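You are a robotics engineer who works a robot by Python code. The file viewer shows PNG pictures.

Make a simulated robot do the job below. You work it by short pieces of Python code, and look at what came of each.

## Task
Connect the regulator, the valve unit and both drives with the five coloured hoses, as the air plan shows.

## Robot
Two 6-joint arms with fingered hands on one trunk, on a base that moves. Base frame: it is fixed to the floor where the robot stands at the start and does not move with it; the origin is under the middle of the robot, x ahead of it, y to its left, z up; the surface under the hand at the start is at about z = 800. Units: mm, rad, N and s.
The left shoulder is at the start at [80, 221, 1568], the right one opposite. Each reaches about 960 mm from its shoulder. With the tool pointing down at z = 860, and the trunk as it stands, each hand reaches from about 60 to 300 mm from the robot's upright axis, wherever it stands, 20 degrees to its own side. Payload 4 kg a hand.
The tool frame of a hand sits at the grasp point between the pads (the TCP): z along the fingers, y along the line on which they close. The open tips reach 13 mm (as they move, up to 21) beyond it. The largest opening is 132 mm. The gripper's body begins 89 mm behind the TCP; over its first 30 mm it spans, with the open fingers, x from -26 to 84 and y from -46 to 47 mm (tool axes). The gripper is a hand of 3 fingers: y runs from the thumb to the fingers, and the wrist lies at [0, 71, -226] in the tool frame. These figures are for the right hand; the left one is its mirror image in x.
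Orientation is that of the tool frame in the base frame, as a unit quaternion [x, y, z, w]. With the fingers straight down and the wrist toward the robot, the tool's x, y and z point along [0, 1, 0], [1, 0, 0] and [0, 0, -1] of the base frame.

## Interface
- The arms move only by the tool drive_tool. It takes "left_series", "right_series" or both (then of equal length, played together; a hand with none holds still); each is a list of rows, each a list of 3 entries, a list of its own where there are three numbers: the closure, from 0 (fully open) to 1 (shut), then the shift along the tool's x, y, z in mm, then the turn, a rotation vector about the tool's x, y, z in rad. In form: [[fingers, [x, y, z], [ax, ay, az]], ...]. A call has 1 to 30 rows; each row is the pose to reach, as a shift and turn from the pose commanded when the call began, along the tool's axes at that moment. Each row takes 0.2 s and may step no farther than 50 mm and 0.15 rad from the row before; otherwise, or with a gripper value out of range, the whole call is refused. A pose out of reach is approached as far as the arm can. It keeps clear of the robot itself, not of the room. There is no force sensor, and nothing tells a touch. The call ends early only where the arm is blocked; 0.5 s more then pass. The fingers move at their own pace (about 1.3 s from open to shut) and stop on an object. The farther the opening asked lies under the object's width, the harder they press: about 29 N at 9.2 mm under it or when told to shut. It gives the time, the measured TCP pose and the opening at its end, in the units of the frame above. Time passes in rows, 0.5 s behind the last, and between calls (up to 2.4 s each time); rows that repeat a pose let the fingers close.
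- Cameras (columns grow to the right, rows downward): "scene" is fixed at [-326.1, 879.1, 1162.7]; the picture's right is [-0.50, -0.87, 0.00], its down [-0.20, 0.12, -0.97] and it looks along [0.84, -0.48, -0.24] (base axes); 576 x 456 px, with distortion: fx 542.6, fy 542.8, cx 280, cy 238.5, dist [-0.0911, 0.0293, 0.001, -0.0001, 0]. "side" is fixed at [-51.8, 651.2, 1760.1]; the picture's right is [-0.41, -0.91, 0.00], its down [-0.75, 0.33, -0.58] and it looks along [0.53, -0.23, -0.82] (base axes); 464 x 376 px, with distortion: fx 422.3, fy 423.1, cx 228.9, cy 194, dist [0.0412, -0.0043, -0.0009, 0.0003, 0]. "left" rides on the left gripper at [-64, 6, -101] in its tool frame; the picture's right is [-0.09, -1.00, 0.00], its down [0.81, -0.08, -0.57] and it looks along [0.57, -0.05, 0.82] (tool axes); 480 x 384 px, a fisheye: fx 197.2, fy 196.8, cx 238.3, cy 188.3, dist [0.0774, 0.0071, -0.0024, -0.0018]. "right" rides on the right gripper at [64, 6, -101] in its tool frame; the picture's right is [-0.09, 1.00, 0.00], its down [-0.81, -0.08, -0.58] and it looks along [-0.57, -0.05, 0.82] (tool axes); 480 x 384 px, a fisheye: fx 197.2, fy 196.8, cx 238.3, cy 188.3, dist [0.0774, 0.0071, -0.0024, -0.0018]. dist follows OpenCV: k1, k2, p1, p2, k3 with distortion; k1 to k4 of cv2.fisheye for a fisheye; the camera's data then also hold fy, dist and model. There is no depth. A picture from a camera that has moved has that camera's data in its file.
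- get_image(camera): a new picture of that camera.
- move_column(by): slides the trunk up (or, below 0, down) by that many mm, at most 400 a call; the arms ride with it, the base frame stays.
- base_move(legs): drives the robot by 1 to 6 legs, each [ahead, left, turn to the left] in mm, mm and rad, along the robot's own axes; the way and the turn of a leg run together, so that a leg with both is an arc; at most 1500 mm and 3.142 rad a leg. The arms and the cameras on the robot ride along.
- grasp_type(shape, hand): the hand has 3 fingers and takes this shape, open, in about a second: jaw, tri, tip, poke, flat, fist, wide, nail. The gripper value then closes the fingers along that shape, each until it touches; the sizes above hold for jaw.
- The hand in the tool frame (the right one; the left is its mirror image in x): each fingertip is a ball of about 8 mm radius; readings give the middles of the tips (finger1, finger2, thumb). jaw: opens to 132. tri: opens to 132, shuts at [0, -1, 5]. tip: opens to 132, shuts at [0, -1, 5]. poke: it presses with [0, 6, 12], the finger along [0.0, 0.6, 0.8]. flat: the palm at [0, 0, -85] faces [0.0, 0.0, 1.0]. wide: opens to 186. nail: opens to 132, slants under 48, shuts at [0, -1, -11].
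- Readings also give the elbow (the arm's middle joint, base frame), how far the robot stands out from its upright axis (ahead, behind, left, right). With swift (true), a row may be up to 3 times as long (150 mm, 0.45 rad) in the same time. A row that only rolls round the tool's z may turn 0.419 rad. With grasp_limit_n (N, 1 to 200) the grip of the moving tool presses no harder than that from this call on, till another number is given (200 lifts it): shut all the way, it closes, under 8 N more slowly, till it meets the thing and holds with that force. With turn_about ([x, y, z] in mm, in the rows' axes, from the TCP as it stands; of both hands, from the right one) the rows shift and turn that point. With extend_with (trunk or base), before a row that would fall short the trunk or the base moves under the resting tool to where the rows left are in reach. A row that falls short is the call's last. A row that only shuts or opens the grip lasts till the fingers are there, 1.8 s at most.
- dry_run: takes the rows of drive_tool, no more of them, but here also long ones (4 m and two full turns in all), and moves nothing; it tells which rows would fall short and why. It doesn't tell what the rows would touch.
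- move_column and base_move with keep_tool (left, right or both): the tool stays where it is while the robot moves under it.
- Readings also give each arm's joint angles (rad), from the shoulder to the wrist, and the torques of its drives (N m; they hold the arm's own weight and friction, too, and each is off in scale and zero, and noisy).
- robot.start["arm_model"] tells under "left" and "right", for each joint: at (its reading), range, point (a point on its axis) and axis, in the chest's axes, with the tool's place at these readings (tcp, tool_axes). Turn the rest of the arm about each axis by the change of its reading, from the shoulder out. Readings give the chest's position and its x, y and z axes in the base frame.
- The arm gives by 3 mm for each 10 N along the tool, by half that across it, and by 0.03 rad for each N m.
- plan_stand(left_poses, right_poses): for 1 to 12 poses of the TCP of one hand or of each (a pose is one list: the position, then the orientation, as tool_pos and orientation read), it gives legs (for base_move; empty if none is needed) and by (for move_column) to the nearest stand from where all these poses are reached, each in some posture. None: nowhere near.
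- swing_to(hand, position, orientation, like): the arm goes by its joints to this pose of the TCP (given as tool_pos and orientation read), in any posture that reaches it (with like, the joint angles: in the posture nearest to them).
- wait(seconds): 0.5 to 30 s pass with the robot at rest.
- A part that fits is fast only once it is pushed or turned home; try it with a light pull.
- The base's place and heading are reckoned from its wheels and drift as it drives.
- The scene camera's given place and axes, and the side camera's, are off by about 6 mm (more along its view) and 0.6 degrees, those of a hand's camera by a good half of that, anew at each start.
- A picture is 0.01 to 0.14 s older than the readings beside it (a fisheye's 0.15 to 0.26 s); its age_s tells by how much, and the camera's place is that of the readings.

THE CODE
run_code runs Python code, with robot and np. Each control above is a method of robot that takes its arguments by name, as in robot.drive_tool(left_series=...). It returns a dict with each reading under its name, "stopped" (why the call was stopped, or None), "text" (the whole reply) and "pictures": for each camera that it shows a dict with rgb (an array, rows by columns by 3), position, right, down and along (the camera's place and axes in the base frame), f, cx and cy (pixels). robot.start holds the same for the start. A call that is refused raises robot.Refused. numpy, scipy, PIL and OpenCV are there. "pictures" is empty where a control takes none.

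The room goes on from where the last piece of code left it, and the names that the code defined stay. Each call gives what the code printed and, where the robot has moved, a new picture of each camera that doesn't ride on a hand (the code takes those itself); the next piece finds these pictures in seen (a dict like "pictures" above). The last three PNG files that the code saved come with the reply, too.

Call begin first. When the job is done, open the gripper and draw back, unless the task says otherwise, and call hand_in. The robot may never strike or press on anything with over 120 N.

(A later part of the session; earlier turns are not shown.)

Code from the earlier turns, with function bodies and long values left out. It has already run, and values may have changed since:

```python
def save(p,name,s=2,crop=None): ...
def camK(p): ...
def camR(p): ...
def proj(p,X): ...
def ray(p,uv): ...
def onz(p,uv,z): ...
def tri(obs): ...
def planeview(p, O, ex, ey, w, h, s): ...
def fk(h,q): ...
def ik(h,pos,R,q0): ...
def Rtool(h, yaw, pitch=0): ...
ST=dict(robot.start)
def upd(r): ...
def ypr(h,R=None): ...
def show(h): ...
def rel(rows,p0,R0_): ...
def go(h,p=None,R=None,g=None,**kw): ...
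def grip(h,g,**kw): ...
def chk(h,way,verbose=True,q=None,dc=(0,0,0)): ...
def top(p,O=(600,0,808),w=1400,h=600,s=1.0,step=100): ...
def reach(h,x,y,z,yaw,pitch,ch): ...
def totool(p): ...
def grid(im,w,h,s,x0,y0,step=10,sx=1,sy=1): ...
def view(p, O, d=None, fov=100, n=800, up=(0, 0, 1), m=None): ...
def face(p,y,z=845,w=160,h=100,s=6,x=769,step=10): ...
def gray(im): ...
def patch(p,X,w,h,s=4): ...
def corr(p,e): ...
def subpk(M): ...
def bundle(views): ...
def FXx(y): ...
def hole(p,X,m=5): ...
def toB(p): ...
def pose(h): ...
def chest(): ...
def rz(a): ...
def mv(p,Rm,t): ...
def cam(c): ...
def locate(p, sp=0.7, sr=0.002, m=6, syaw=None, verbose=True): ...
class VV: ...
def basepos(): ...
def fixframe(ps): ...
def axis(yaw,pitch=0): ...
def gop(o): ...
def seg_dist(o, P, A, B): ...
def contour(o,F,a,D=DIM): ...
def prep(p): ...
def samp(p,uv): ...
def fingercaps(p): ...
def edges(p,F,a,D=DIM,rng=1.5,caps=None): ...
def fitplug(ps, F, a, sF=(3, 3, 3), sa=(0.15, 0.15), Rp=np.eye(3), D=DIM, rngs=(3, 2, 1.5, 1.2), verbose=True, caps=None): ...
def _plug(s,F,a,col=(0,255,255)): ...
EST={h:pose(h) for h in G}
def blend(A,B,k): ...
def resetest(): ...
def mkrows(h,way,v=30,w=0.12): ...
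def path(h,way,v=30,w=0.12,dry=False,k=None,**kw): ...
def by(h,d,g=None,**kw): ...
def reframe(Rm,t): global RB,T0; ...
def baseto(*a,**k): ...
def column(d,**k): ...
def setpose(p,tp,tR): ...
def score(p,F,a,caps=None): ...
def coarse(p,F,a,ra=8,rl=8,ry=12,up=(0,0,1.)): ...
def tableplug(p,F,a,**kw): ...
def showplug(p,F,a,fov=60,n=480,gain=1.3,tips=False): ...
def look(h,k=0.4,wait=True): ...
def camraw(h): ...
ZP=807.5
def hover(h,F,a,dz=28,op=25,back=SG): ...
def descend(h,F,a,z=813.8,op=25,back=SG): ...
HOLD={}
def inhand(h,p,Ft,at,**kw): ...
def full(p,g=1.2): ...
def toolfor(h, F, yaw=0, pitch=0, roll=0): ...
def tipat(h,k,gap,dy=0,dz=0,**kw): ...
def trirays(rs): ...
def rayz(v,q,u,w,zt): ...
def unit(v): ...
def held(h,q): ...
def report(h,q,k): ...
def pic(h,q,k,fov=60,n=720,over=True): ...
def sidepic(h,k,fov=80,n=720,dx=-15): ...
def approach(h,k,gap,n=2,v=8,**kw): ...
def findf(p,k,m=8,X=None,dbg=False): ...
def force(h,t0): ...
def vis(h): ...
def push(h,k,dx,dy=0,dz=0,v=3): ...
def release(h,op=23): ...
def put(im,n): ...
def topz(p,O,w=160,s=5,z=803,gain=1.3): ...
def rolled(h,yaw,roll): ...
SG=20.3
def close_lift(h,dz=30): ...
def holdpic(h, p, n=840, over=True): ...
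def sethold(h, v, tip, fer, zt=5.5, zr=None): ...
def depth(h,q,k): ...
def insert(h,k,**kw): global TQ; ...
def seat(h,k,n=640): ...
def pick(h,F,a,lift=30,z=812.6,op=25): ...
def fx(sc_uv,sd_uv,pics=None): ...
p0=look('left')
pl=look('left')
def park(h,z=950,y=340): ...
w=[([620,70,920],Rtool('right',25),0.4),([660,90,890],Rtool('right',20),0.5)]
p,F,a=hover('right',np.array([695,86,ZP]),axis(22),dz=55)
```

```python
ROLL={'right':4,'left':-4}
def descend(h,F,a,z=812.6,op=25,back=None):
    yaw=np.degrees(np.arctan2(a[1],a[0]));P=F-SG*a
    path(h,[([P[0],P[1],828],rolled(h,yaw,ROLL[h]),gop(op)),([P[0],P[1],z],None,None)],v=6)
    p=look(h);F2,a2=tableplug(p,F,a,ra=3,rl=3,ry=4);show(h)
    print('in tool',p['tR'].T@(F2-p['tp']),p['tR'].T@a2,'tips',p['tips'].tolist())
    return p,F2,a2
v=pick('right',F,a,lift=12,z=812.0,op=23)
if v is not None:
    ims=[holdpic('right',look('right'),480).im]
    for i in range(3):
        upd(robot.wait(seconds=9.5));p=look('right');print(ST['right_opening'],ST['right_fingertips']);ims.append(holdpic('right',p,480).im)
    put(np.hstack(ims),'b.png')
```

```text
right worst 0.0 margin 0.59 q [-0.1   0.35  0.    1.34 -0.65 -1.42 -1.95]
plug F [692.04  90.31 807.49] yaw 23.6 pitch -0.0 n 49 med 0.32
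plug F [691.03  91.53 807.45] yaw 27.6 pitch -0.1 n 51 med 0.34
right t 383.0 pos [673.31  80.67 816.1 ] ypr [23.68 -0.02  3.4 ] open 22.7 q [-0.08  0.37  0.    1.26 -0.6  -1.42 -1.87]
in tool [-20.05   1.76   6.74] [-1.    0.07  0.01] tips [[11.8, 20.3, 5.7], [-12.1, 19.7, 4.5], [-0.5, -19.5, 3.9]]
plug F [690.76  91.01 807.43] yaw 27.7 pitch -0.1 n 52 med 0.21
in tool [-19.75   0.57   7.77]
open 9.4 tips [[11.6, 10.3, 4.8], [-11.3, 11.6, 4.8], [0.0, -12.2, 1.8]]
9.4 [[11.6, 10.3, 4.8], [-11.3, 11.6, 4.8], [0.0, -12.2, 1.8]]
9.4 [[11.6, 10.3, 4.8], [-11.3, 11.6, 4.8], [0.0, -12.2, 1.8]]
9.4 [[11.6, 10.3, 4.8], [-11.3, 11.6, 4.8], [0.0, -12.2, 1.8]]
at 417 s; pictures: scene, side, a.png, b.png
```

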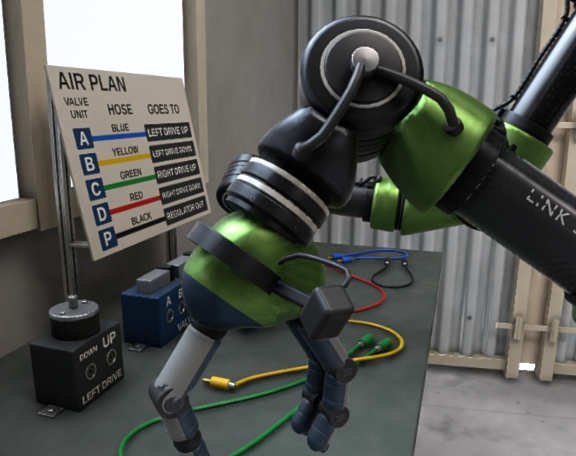

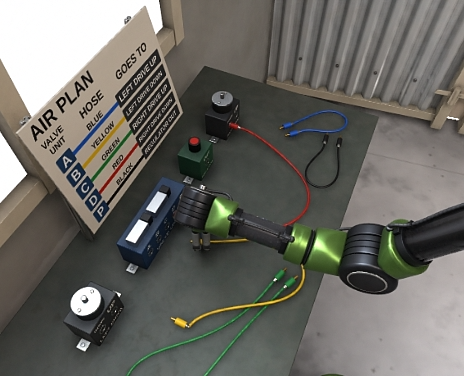

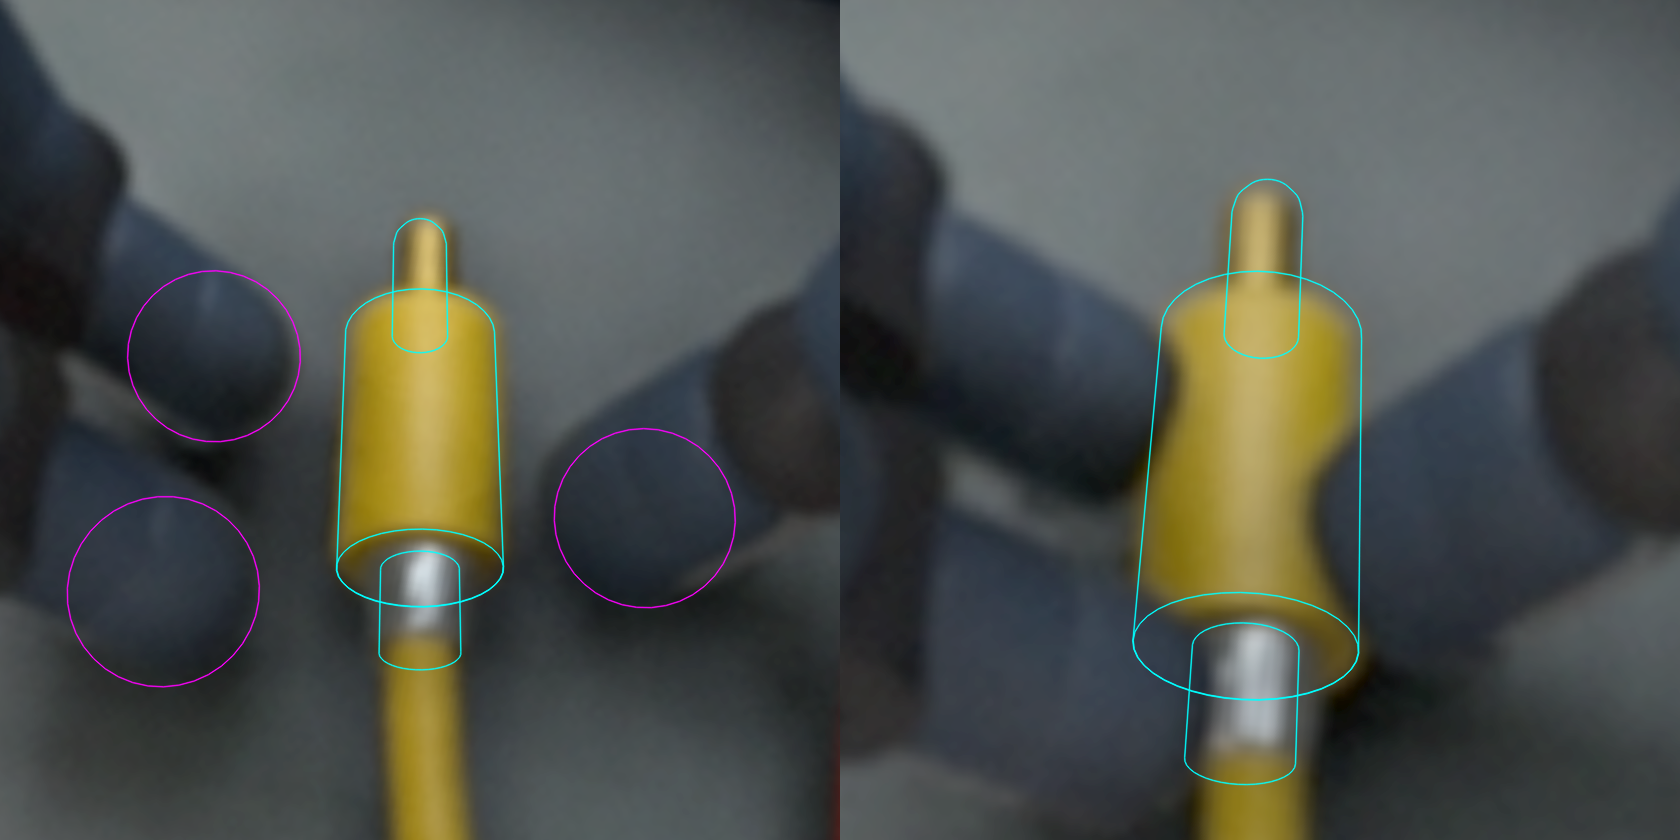

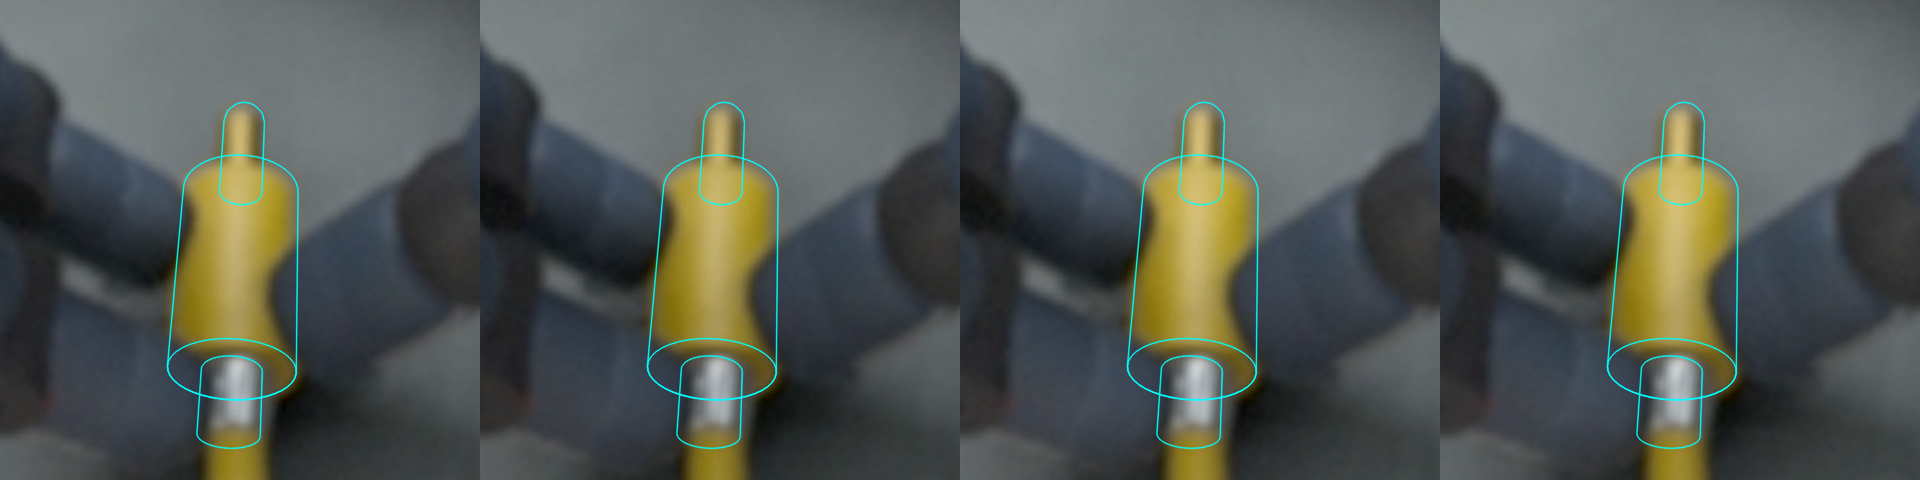

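```python
ROLL={'right':-2,'left':2}
v=holdpic('right',p);sethold('right',v,(1260-840,183),(1250-840,748),6.8)
w=[([670,100,850],Rtool('right',10),None)]
path('right',w,v=15)
q=approach('right','B',18,n=1,v=15)
v=holdpic('right',q);put(np.hstack([v.im,holdpic('right',q,over=False).im]),'a.png')
```

```text
hold [-20.49   0.09   6.8 ] [-1.0, -0.017, -0.0] length 49.5
loc ['A', 'B', 'C', 'P', 'LUP', 'LDRIVE'] [-1.14  0.05 -0.05] [0.02 0.01 0.05] rms 0.06
tip-port [-18.78   0.32   0.02] yaw 0.1 pitch -0.0 open 9.4 tips [[11.6, 10.3, 4.8], [-11.3, 11.6, 4.8], [0.0, -12.2, 1.8]]
at 421 s; pictures: scene, side, a.png
```

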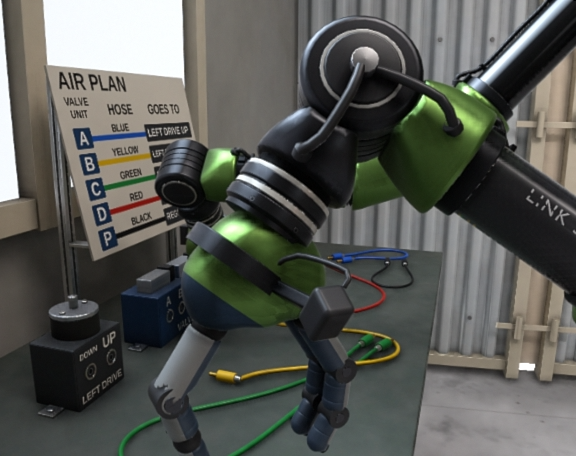

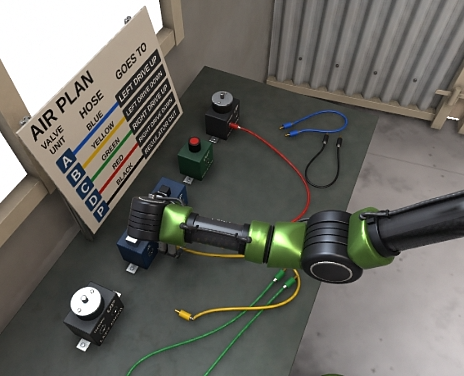

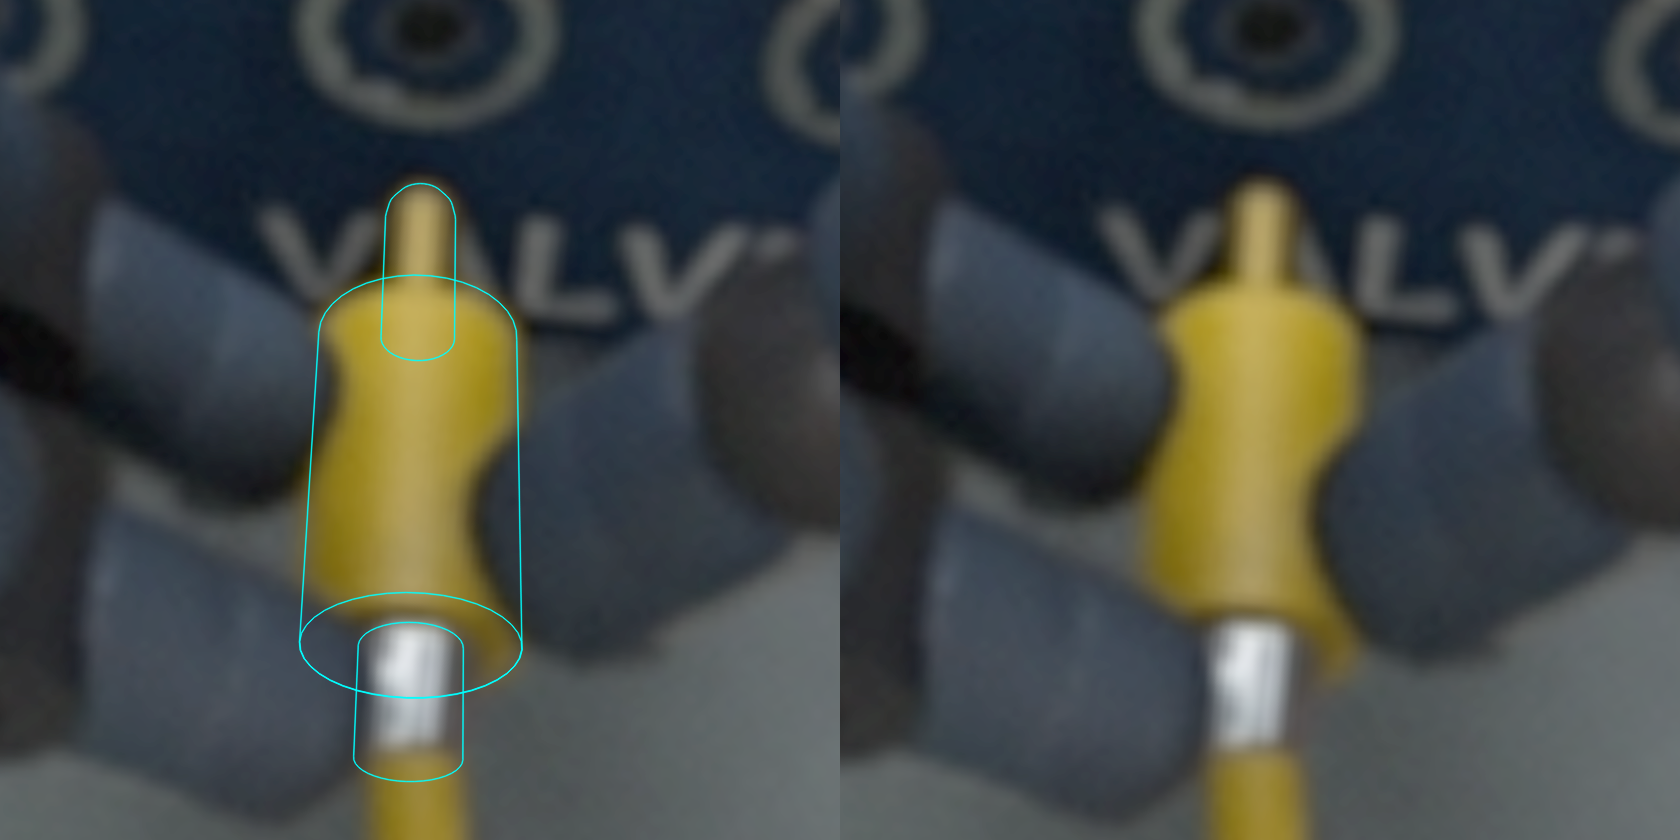

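```python
HOLD['right']=(HOLD['right'][0]+[0.4,0,0],HOLD['right'][1])
ok=insert('right','B')
if ok: release('right');put(seat('right','B'),'b.png')
```

```text
loc ['B', 'C', 'P', 'LUP'] [-0.17 -0.44  0.09] [ 0.04 -0.    0.05] rms 0.06
tip-port [-3.19 -0.19 -0.09] yaw 0.1 pitch -0.0 open 9.4 tips [[11.6, 10.3, 4.8], [-11.3, 11.6, 4.8], [0.0, -12.2, 1.8]]
loc ['B', 'P', 'LUP'] [-1.03  0.13 -0.26] [ 0.    0.01 -0.01] rms 0.02
tip-port [4.57 0.05 0.11] yaw 0.1 pitch -0.0 open 9.5 tips [[11.6, 10.3, 4.8], [-11.3, 11.6, 4.8], [0.0, -12.2, 1.8]]
behind command [ 0.92 -0.23 -0.22] reading [ 0.47 -0.18 -1.24] force [3.41 0.02 0.06]
loc ['B', 'P'] [-1.91 -0.15 -0.34] [ 0.    0.01 -0.01] rms 0.01
tip-port [ 9.8   0.04 -0.43] yaw 0.1 pitch -0.1 open 9.5 tips [[11.6, 10.3, 4.8], [-11.3, 11.6, 4.8], [0.0, -12.2, 1.8]]
behind command [ 2.69 -0.24  0.28] reading [ 2.31 -1.26  0.36] force [ 8.75 -0.31 -2.49]
loc ['B', 'P'] [-2.67  0.06  0.06] [-0.02  0.01 -0.  ] rms 0.02
tip-port [14.93  0.02 -0.55] yaw 0.2 pitch -0.2 open 9.8 tips [[11.6, 10.3, 4.8], [-11.3, 11.6, 4.8], [0.0, -12.2, 1.8]]
behind command [ 3.55 -0.18  0.37] reading [ 1.91 -0.09  0.56] force [12.65  0.12 -2.2 ]
loc ['B', 'P'] [-1.52 -0.17  0.75] [-0.02 -0.   -0.01] rms 0.03
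tip-port [15.25 -0.02 -0.73] yaw 0.1 pitch -0.4 open 9.8 tips [[11.6, 10.3, 4.8], [-11.3, 11.6, 4.8], [0.0, -12.2, 1.8]]
behind command [ 5.71 -0.2   0.44] reading [ 3.99 -0.12  0.66] force [15.94  0.41 -3.97]
loc ['B', 'P'] [-1.78  0.08  0.36] [-0.01  0.   -0.01] rms 0.02
tip-port [15.45  0.   -0.84] yaw 0.1 pitch -0.4 open 9.8 tips [[11.6, 10.3, 4.8], [-11.3, 11.6, 4.8], [0.0, -12.2, 1.8]]
behind command [ 8.   -0.18  0.52] reading [6.34 0.01 0.76] force [21.43 -0.36 -5.31]
--- pull
loc ['B', 'P', 'UNIT'] [-1.3  -0.16  0.15] [-0.02 -0.01 -0.02] rms 0.09
tip-port [14.65 -0.01  0.08] yaw -0.1 pitch 0.3 open 9.8 tips [[11.6, 10.3, 4.8], [-11.3, 11.6, 4.8], [0.0, -12.2, 1.8]]
behind command [-2.16 -0.3  -0.  ] reading [-3.84 -0.21  0.26] force [-4.28  1.98  2.21]
HOME 15.5 PULLED 14.6 with -4.3 N
open 24.3 [[12.2, 19.9, 4.4], [-12.3, 21.4, 5.6], [-0.1, -21.0, 4.6]]
loc ['B', 'C', 'LUP'] [-0.23  0.22  0.04] [ 0.05  0.   -0.06] rms 0.05
at 437 s; pictures: scene, side, a.png, b.png
```

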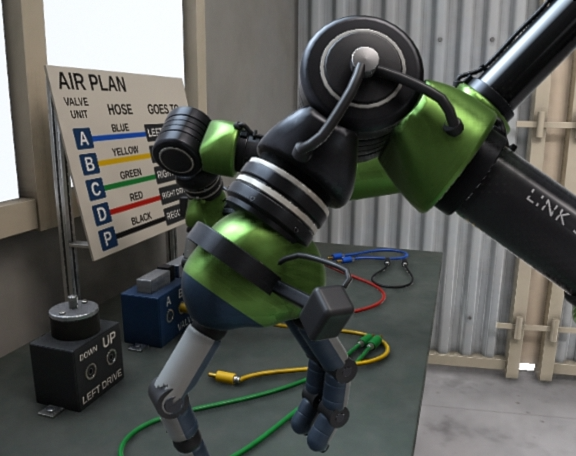

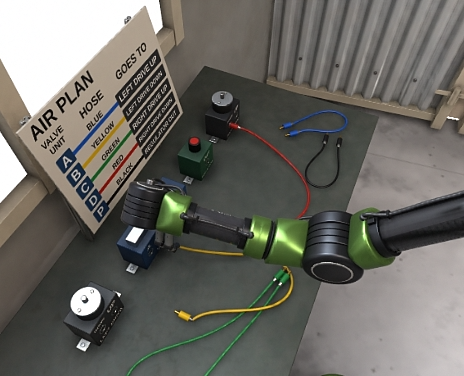

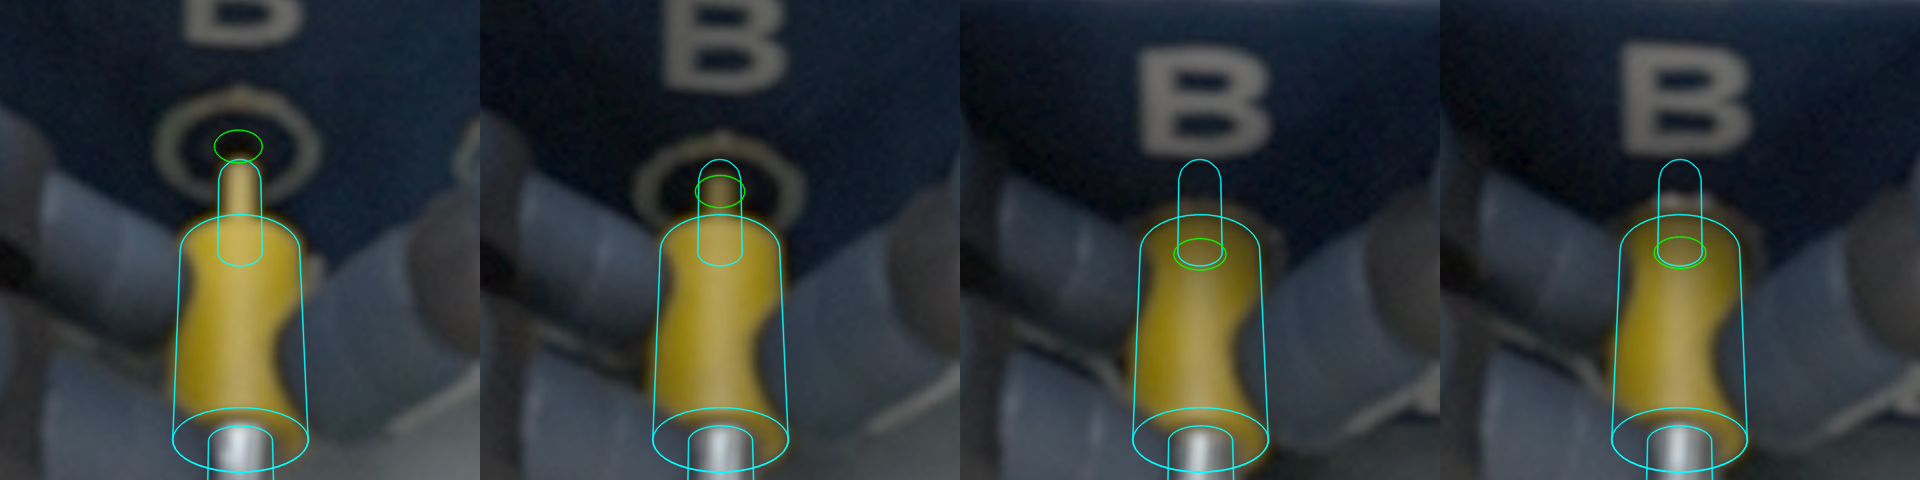

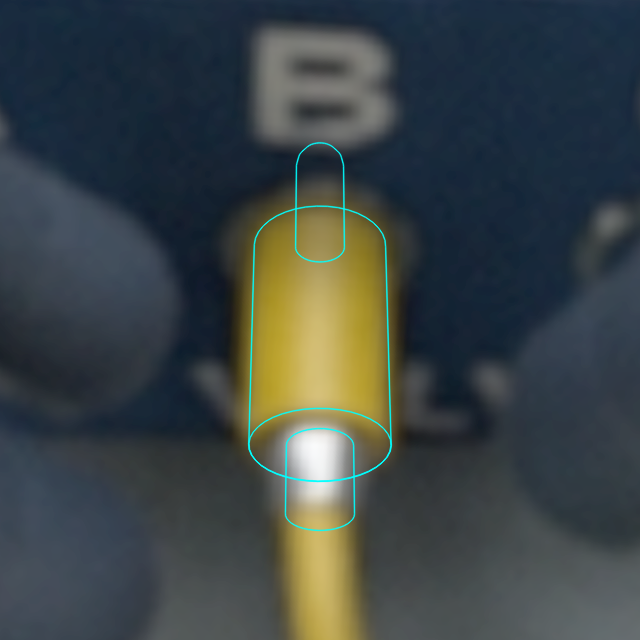

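```python
go('right',[660,110,905],Rtool('right',10),0.5)
baseto(60,480)
w=[([640,260,890],Rtool('right',10),0.5)]
if chk('right',w)[0]<2: path('right',w)
upd(robot.wait(seconds=0.7));fixframe([cam('right')])
p=look('right');put(topz(p,(640,270),200,4),'b.png')
```

```text
base (array([ 58.41, 482.57]), np.float64(0.004056197960607633)) 440.4
right worst 0.0 margin 0.23 q [-0.13  0.32  0.    1.55 -0.71 -1.77 -1.8 ]
loc ['A', 'D', 'P', 'LUP', 'LEFT', 'LDRIVE'] [ 0.46 -1.77 -0.29] [ 0.03  0.02 -0.07] rms 0.04
frame shift [ 0.74 -1.22] -0.06234648827911415 6
at 443 s; pictures: scene, side, b.png
```

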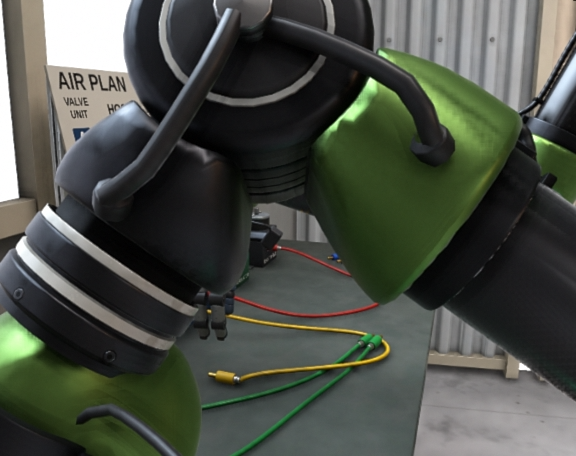

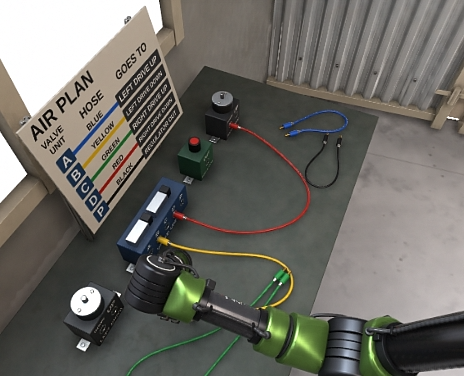

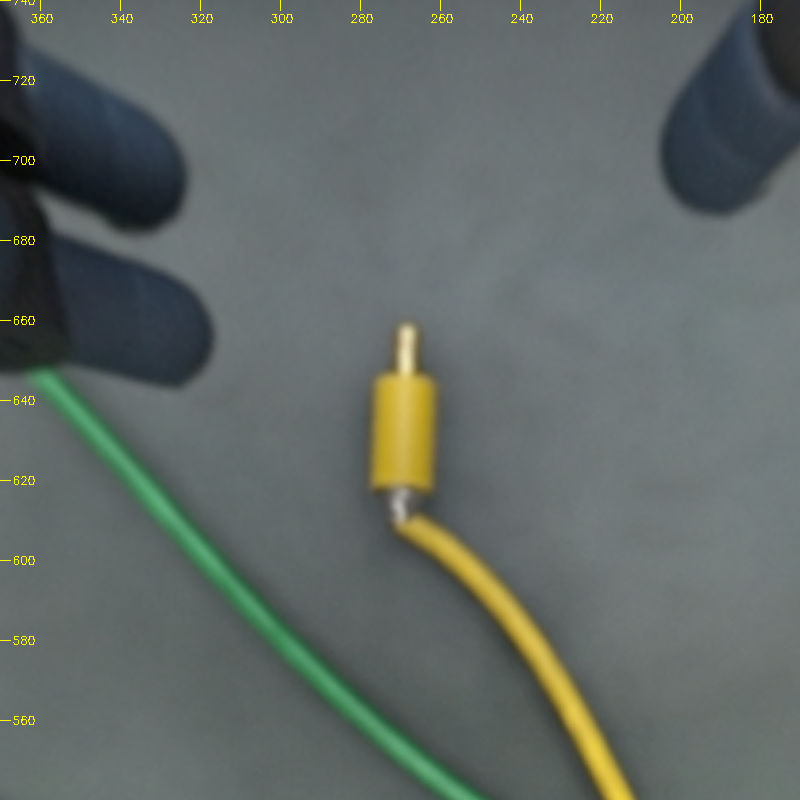

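```python
p,F,a=hover('right',np.array([645,268.5,ZP]),axis(-1.5),dz=40)
v=pick('right',F,a,lift=25)
```

```text
right worst 0.0 margin 0.17 q [-0.16  0.31  0.    1.44 -0.71 -1.83 -1.55]
plug F [643.17 267.26 807.55] yaw -4.6 pitch 0.2 n 52 med 0.29
right worst 0.0 margin 0.18 q [-0.16  0.32  0.    1.39 -0.7  -1.83 -1.47]
plug F [643.92 266.84 807.52] yaw -4.6 pitch 0.1 n 50 med 0.29
plug F [642.09 267.59 807.37] yaw -3.1 pitch -0.5 n 44 med 0.26
right t 446.9 pos [623.24 269.4  814.  ] ypr [-4.24 -0.03 -1.56] open 24.2 q [-0.17  0.31  0.    1.33 -0.72 -1.78 -1.43]
in tool [-18.8    0.3    6.05] [-1.    0.02  0.01] tips [[12.3, 20.4, 4.6], [-12.0, 19.1, 5.2], [-0.2, -20.8, 3.9]]
plug F [641.73 267.67 807.32] yaw -3.8 pitch -0.2 n 57 med 0.29
in tool [-19.49   0.82   6.89]
open 10.2 tips [[12.4, 11.7, 4.4], [-12.4, 15.0, 4.7], [0.0, -10.4, 3.3]]
at 451 s; pictures: scene, side, a.png
```

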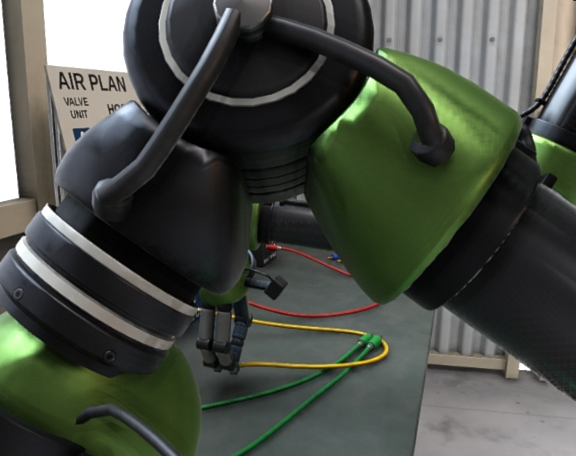

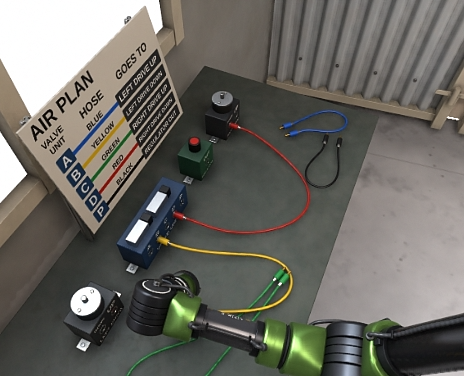

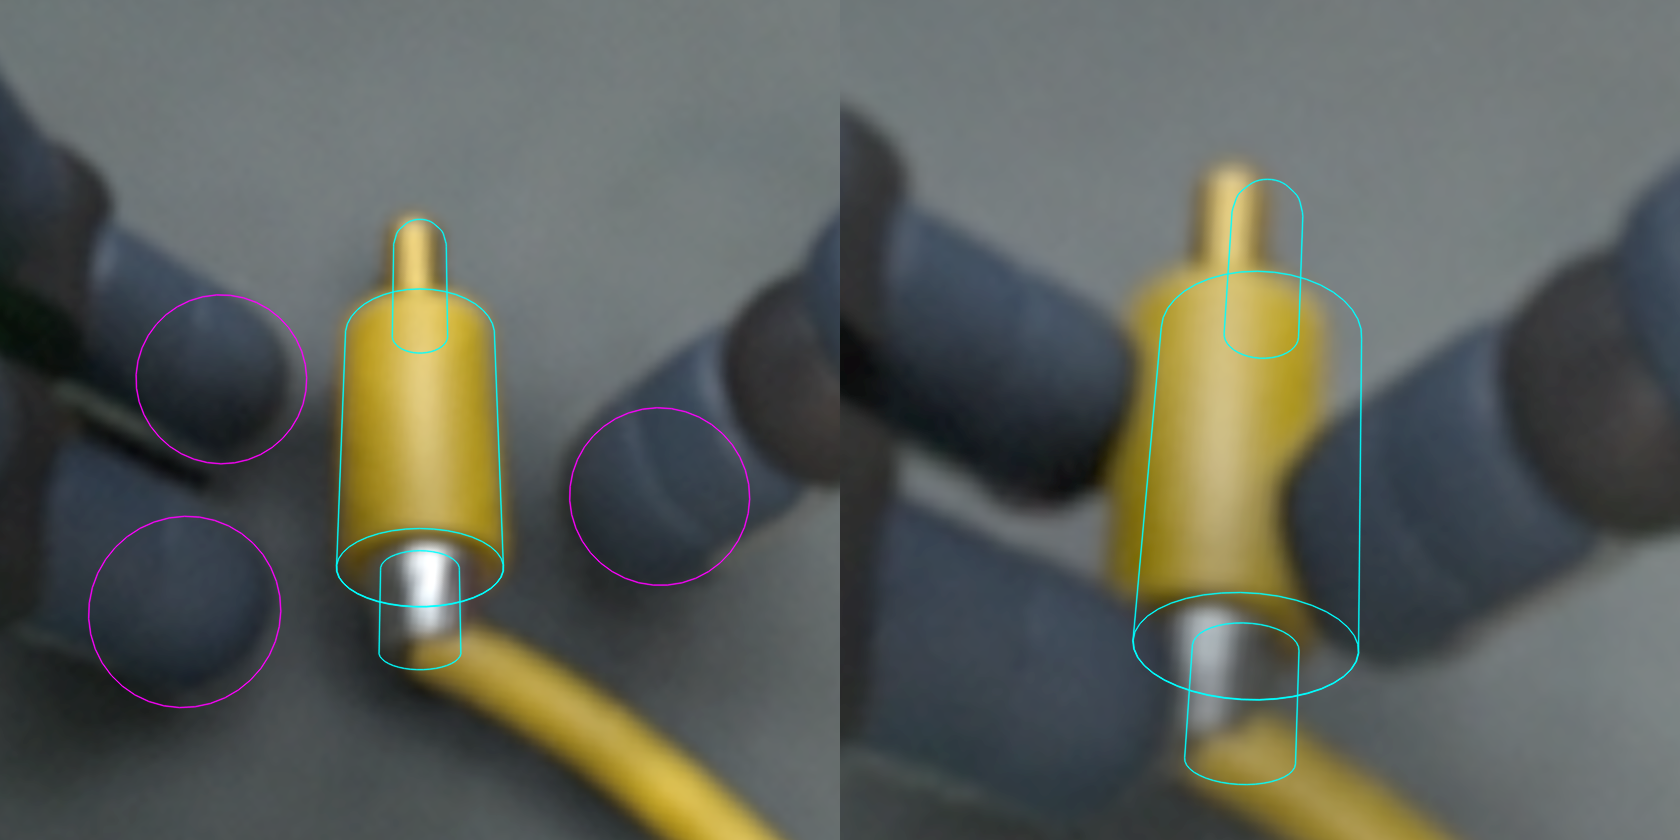

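```python
sethold('right',v,(1232-840,162),(1220-840,728),5.5)
P,R=tipat('right','LD',18)
w=[([650,330,860],R,None),(P,R,None),(P+[30,0,0],R,None)]
print(chk('right',w)[2]);path('right',w[:1],v=15)
q=approach('right','LD',18,n=1,v=15)
v=holdpic('right',q);put(np.hstack([v.im,holdpic('right',q,over=False).im]),'a.png');put(full(q),'b.png')
```

```text
hold [-21.42   2.26   5.5 ] [-1.0, -0.01, 0.0] length 49.7
right worst 0.0 margin 0.14 q [-0.29  0.83  0.    0.58 -0.67 -1.63 -1.25]
[-0.29  0.83  0.    0.58 -0.67 -1.63 -1.25]
loc ['A', 'B', 'LDOWN', 'LUP'] [-1.22 -0.04 -0.25] [-0.07  0.01  0.11] rms 0.11
tip-port [-19.24   0.32  -0.03] yaw 0.2 pitch 0.0 open 10.3 tips [[12.4, 11.7, 4.4], [-12.4, 15.0, 4.7], [0.0, -10.4, 3.3]]
at 455 s; pictures: scene, side, a.png, b.png
```

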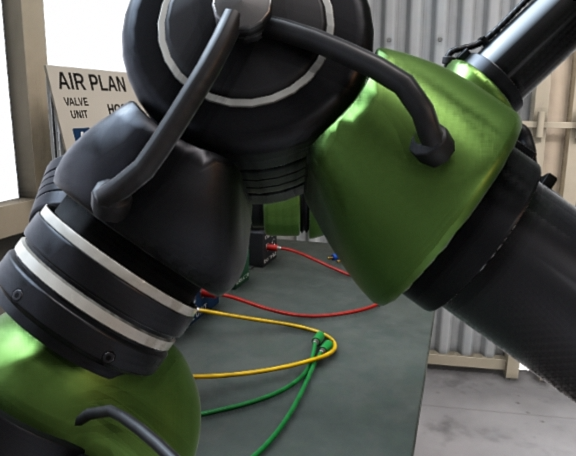

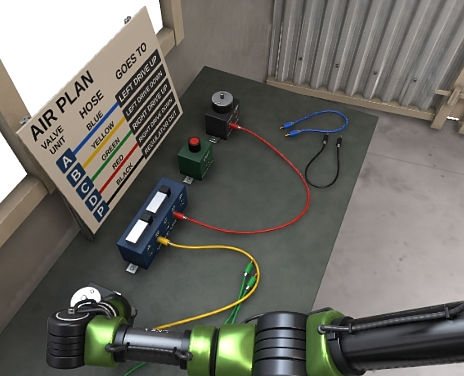

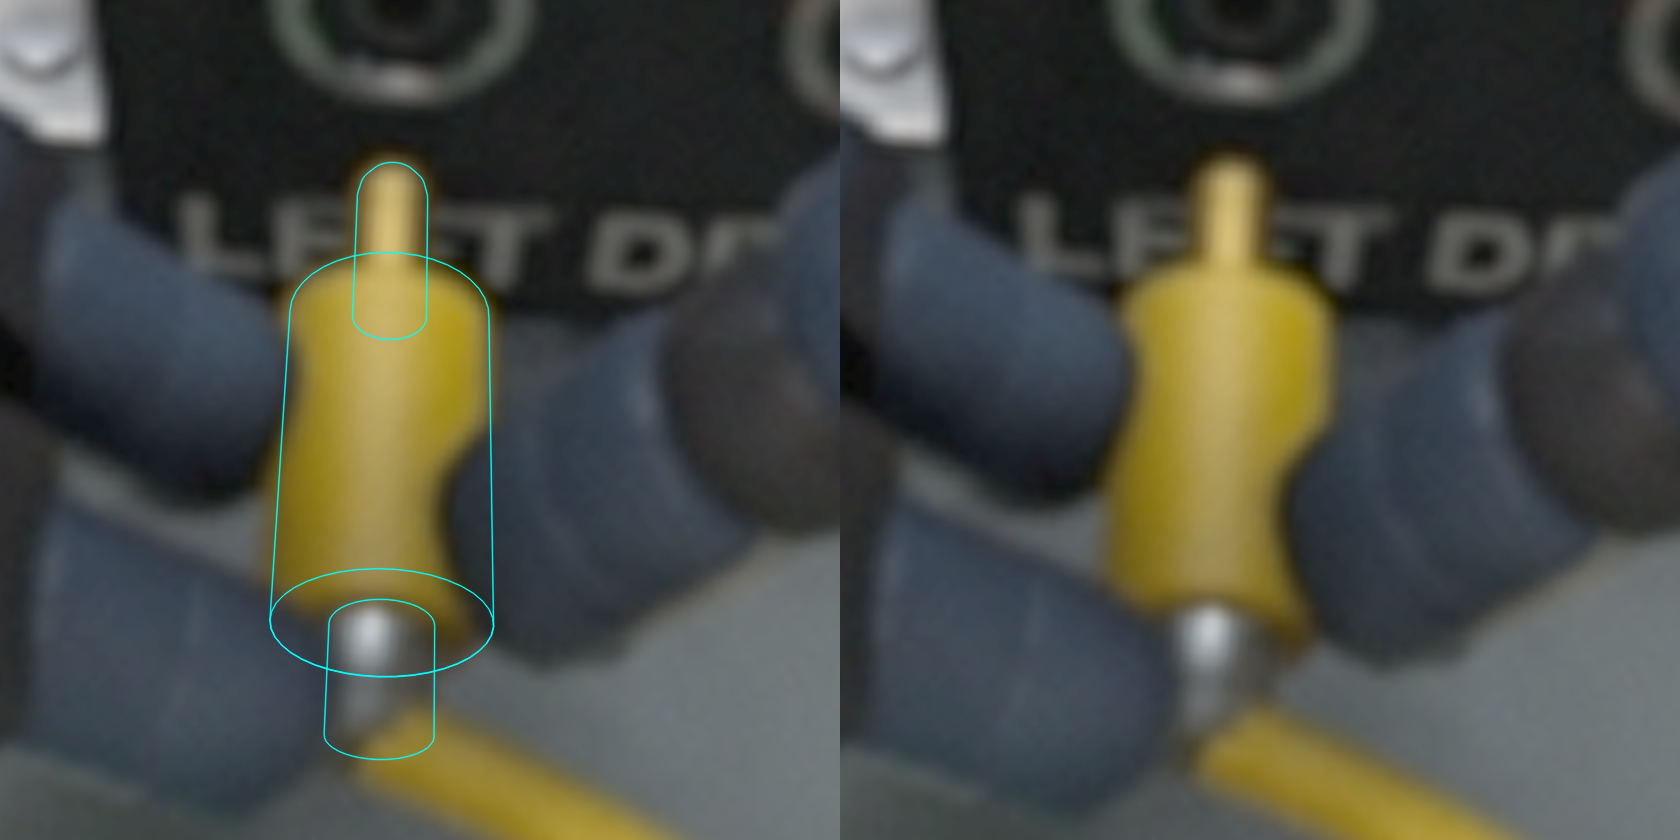

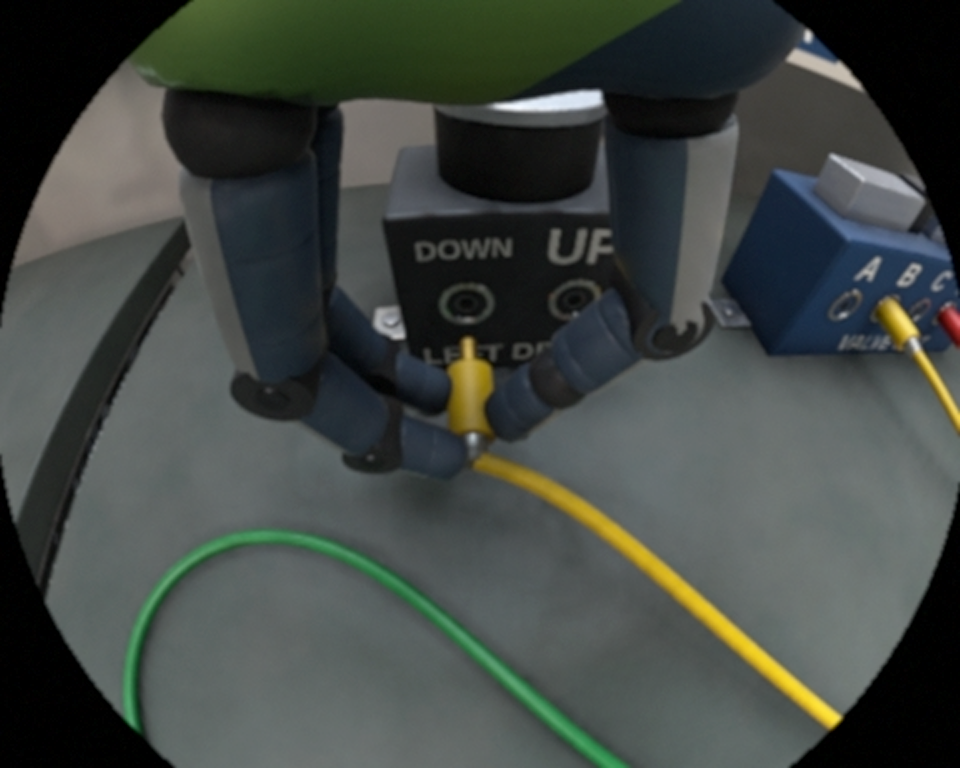

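```python
HOLD['right']=(HOLD['right'][0]+[0.8,0.1,0],unit([-1,-0.025,0]))
ok=insert('right','LD')
if ok: release('right');put(seat('right','LD'),'b.png')
```

```text
loc ['A', 'LDOWN'] [-0.81 -0.53 -0.64] [ 0.12  0.01 -0.09] rms 0.1
tip-port [-2.84 -0.51 -0.79] yaw -0.2 pitch -0.1 open 10.3 tips [[12.4, 11.7, 4.4], [-12.4, 15.0, 4.7], [0.0, -10.4, 3.3]]
loc ['A', 'LDOWN'] [-0.53  0.16 -0.44] [ 0.12  0.01 -0.08] rms 0.09
tip-port [-2.78  0.45 -0.21] yaw -0.2 pitch -0.1 open 10.3 tips [[12.4, 11.7, 4.4], [-12.4, 15.0, 4.7], [0.0, -10.4, 3.3]]
loc ['A', 'LDOWN'] [-0.71 -0.42  0.03] [-0.03  0.    0.01] rms 0.03
tip-port [-3.57 -0.69  0.19] yaw -0.1 pitch -0.0 open 10.3 tips [[12.4, 11.7, 4.4], [-12.4, 15.0, 4.7], [0.0, -10.4, 3.3]]
loc ['LDOWN'] [-1.21  0.18 -0.65] [0.   0.02 0.  ] rms 0.02
tip-port [ 4.76 -0.07 -0.35] yaw -0.1 pitch -0.1 open 10.3 tips [[12.4, 11.7, 4.4], [-12.4, 15.0, 4.7], [-0.2, -10.7, 2.2]]
behind command [ 0.74 -0.67  0.52] reading [-1.41 -1.47 -0.44] force [ 3.61 -0.11 -1.16]
loc ['LDOWN'] [-1.87  0.37 -0.87] [0.   0.02 0.  ] rms 0.02
tip-port [ 9.94  0.11 -0.73] yaw 0.1 pitch -0.1 open 10.9 tips [[12.5, 13.4, 4.6], [-12.4, 15.0, 4.7], [-0.2, -10.7, 2.2]]
behind command [ 2.54 -0.72  0.87] reading [ 2.1  -1.22 -0.34] force [ 9.13  0.75 -1.5 ]
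loc ['LDOWN'] [-1.63 -0.21 -0.74] [-0.    0.02 -0.  ] rms 0.02
tip-port [11.69  0.01 -0.92] yaw 0.3 pitch -0.7 open 11.0 tips [[12.5, 13.4, 4.6], [-12.4, 15.0, 4.7], [-0.2, -10.7, 2.2]]
behind command [ 6.73 -0.47  0.71] reading [ 5.14 -0.5  -0.64] force [19.03  0.27 -4.72]
loc ['LDOWN'] [-1.34 -0.24 -0.6 ] [-0.    0.02 -0.  ] rms 0.01
tip-port [15.31 -0.05 -0.41] yaw 0.4 pitch -0.6 open 11.0 tips [[12.5, 13.4, 4.6], [-12.4, 15.0, 4.7], [-0.2, -9.3, 2.5]]
behind command [ 5.61 -0.37  0.26] reading [ 4.11 -0.75 -0.24] force [17.74  0.22 -4.21]
--- pull
loc ['LDOWN'] [-1.26 -0.19 -0.59] [-0.    0.01 -0.  ] rms 0.01
tip-port [14.59  0.06  0.36] yaw 0.3 pitch 0.3 open 10.9 tips [[11.5, 11.8, 5.2], [-12.4, 15.0, 4.7], [0.0, -9.7, 1.9]]
behind command [-2.27 -0.54 -0.  ] reading [-3.6  -0.54 -1.34] force [-3.99  1.2  -0.  ]
HOME 15.3 PULLED 14.6 with -4.0 N
open 22.5 [[11.9, 20.4, 6.4], [-12.4, 21.9, 6.8], [-0.2, -21.3, 4.2]]
loc ['A', 'LDOWN', 'LUP'] [-0.13  0.31 -0.29] [-0.03  0.01  0.11] rms 0.15
at 473 s; pictures: scene, side, a.png, b.png
```

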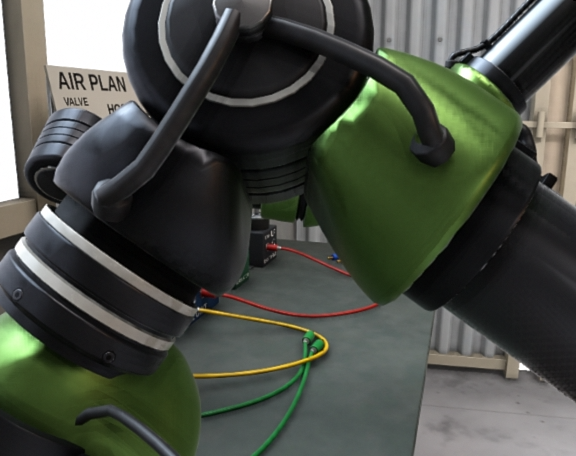

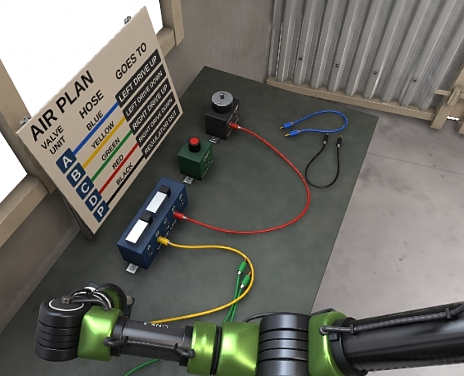

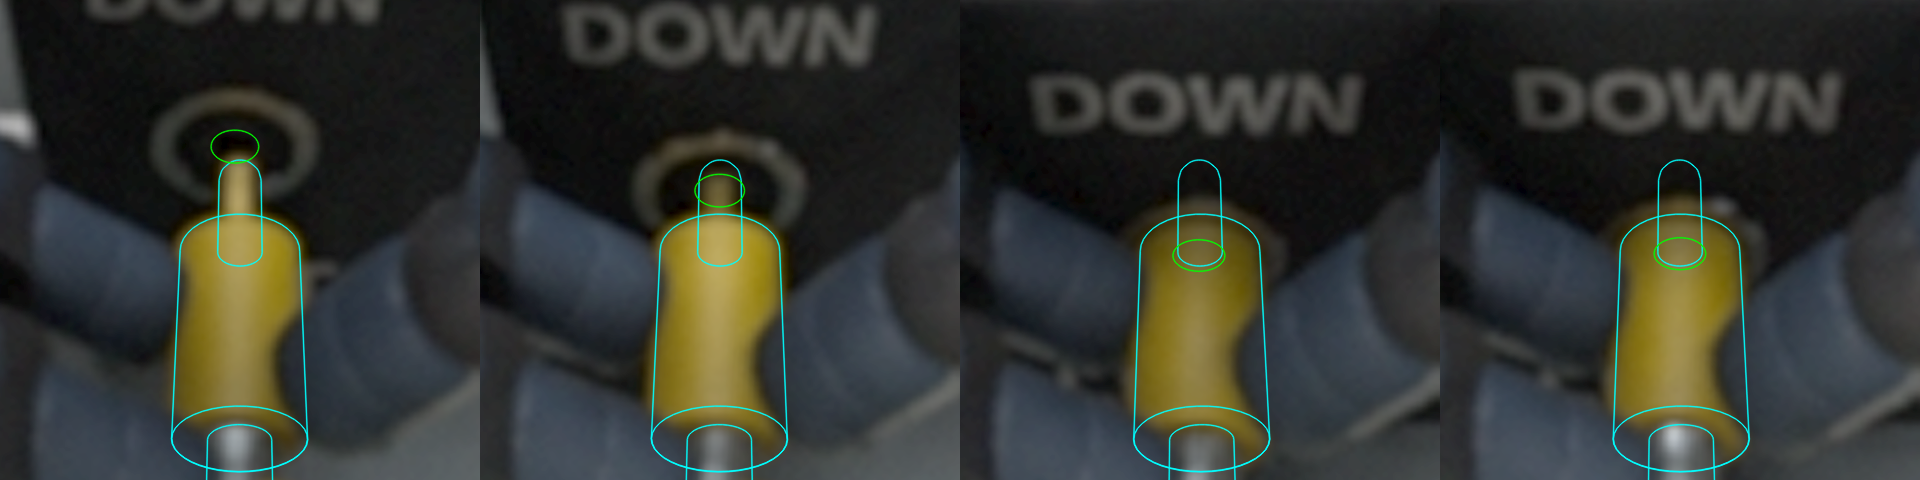

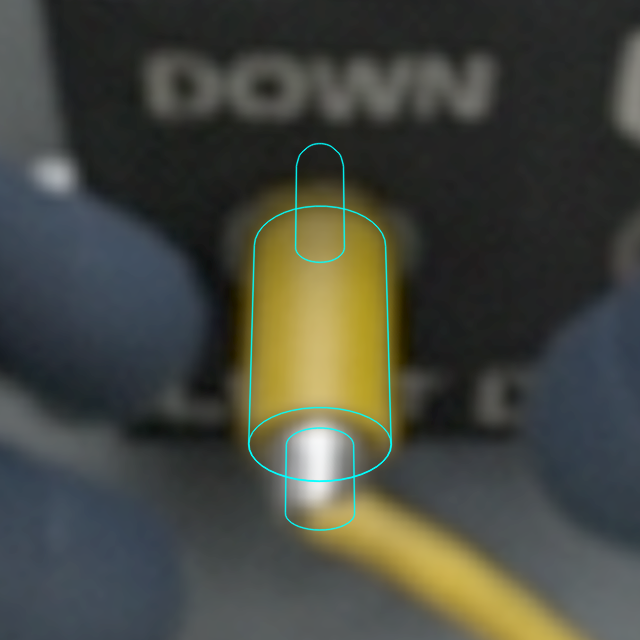

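```python
path('right',[([660,330,915],Rtool('right',10),0.5)]);park('right')
baseto(60,60)
w=[([560,200,950],Rtool('left',-40),0.1)]
if chk('left',w)[0]<2: path('left',w)
p0=look('left')
go('left',[600,170,900],Rtool('left',-40,0),0.2)
upd(robot.wait(seconds=0.7));r=fixframe([cam('left')])
pl=look('left')
put(np.vstack([top(p0,(600,200,806),800,500,1.6,50),top(pl,(600,200,806),800,500,1.6,50)]),'a.png')
```

```text
right worst 0.0 margin 0.14 q [ 0.25 -0.17  0.    2.33 -0.33 -1.54 -2.7 ]
base (array([58.69, 56.36]), np.float64(-0.007031953536918989)) 479.3
left worst 0.0 margin 0.23 q [-0.31  0.13  0.    1.99 -0.65 -1.78 -2.2 ]
loc ['A', 'B', 'C', 'D', 'P', 'UNIT', 'LDOWN', 'LUP', 'LDRIVE'] [ 0.03  3.54 -0.12] [-0.02 -0.    0.21] rms 0.04
frame shift [0.53 2.  ] 0.18563684614411632 9
at 485 s; pictures: scene, side, a.png
```

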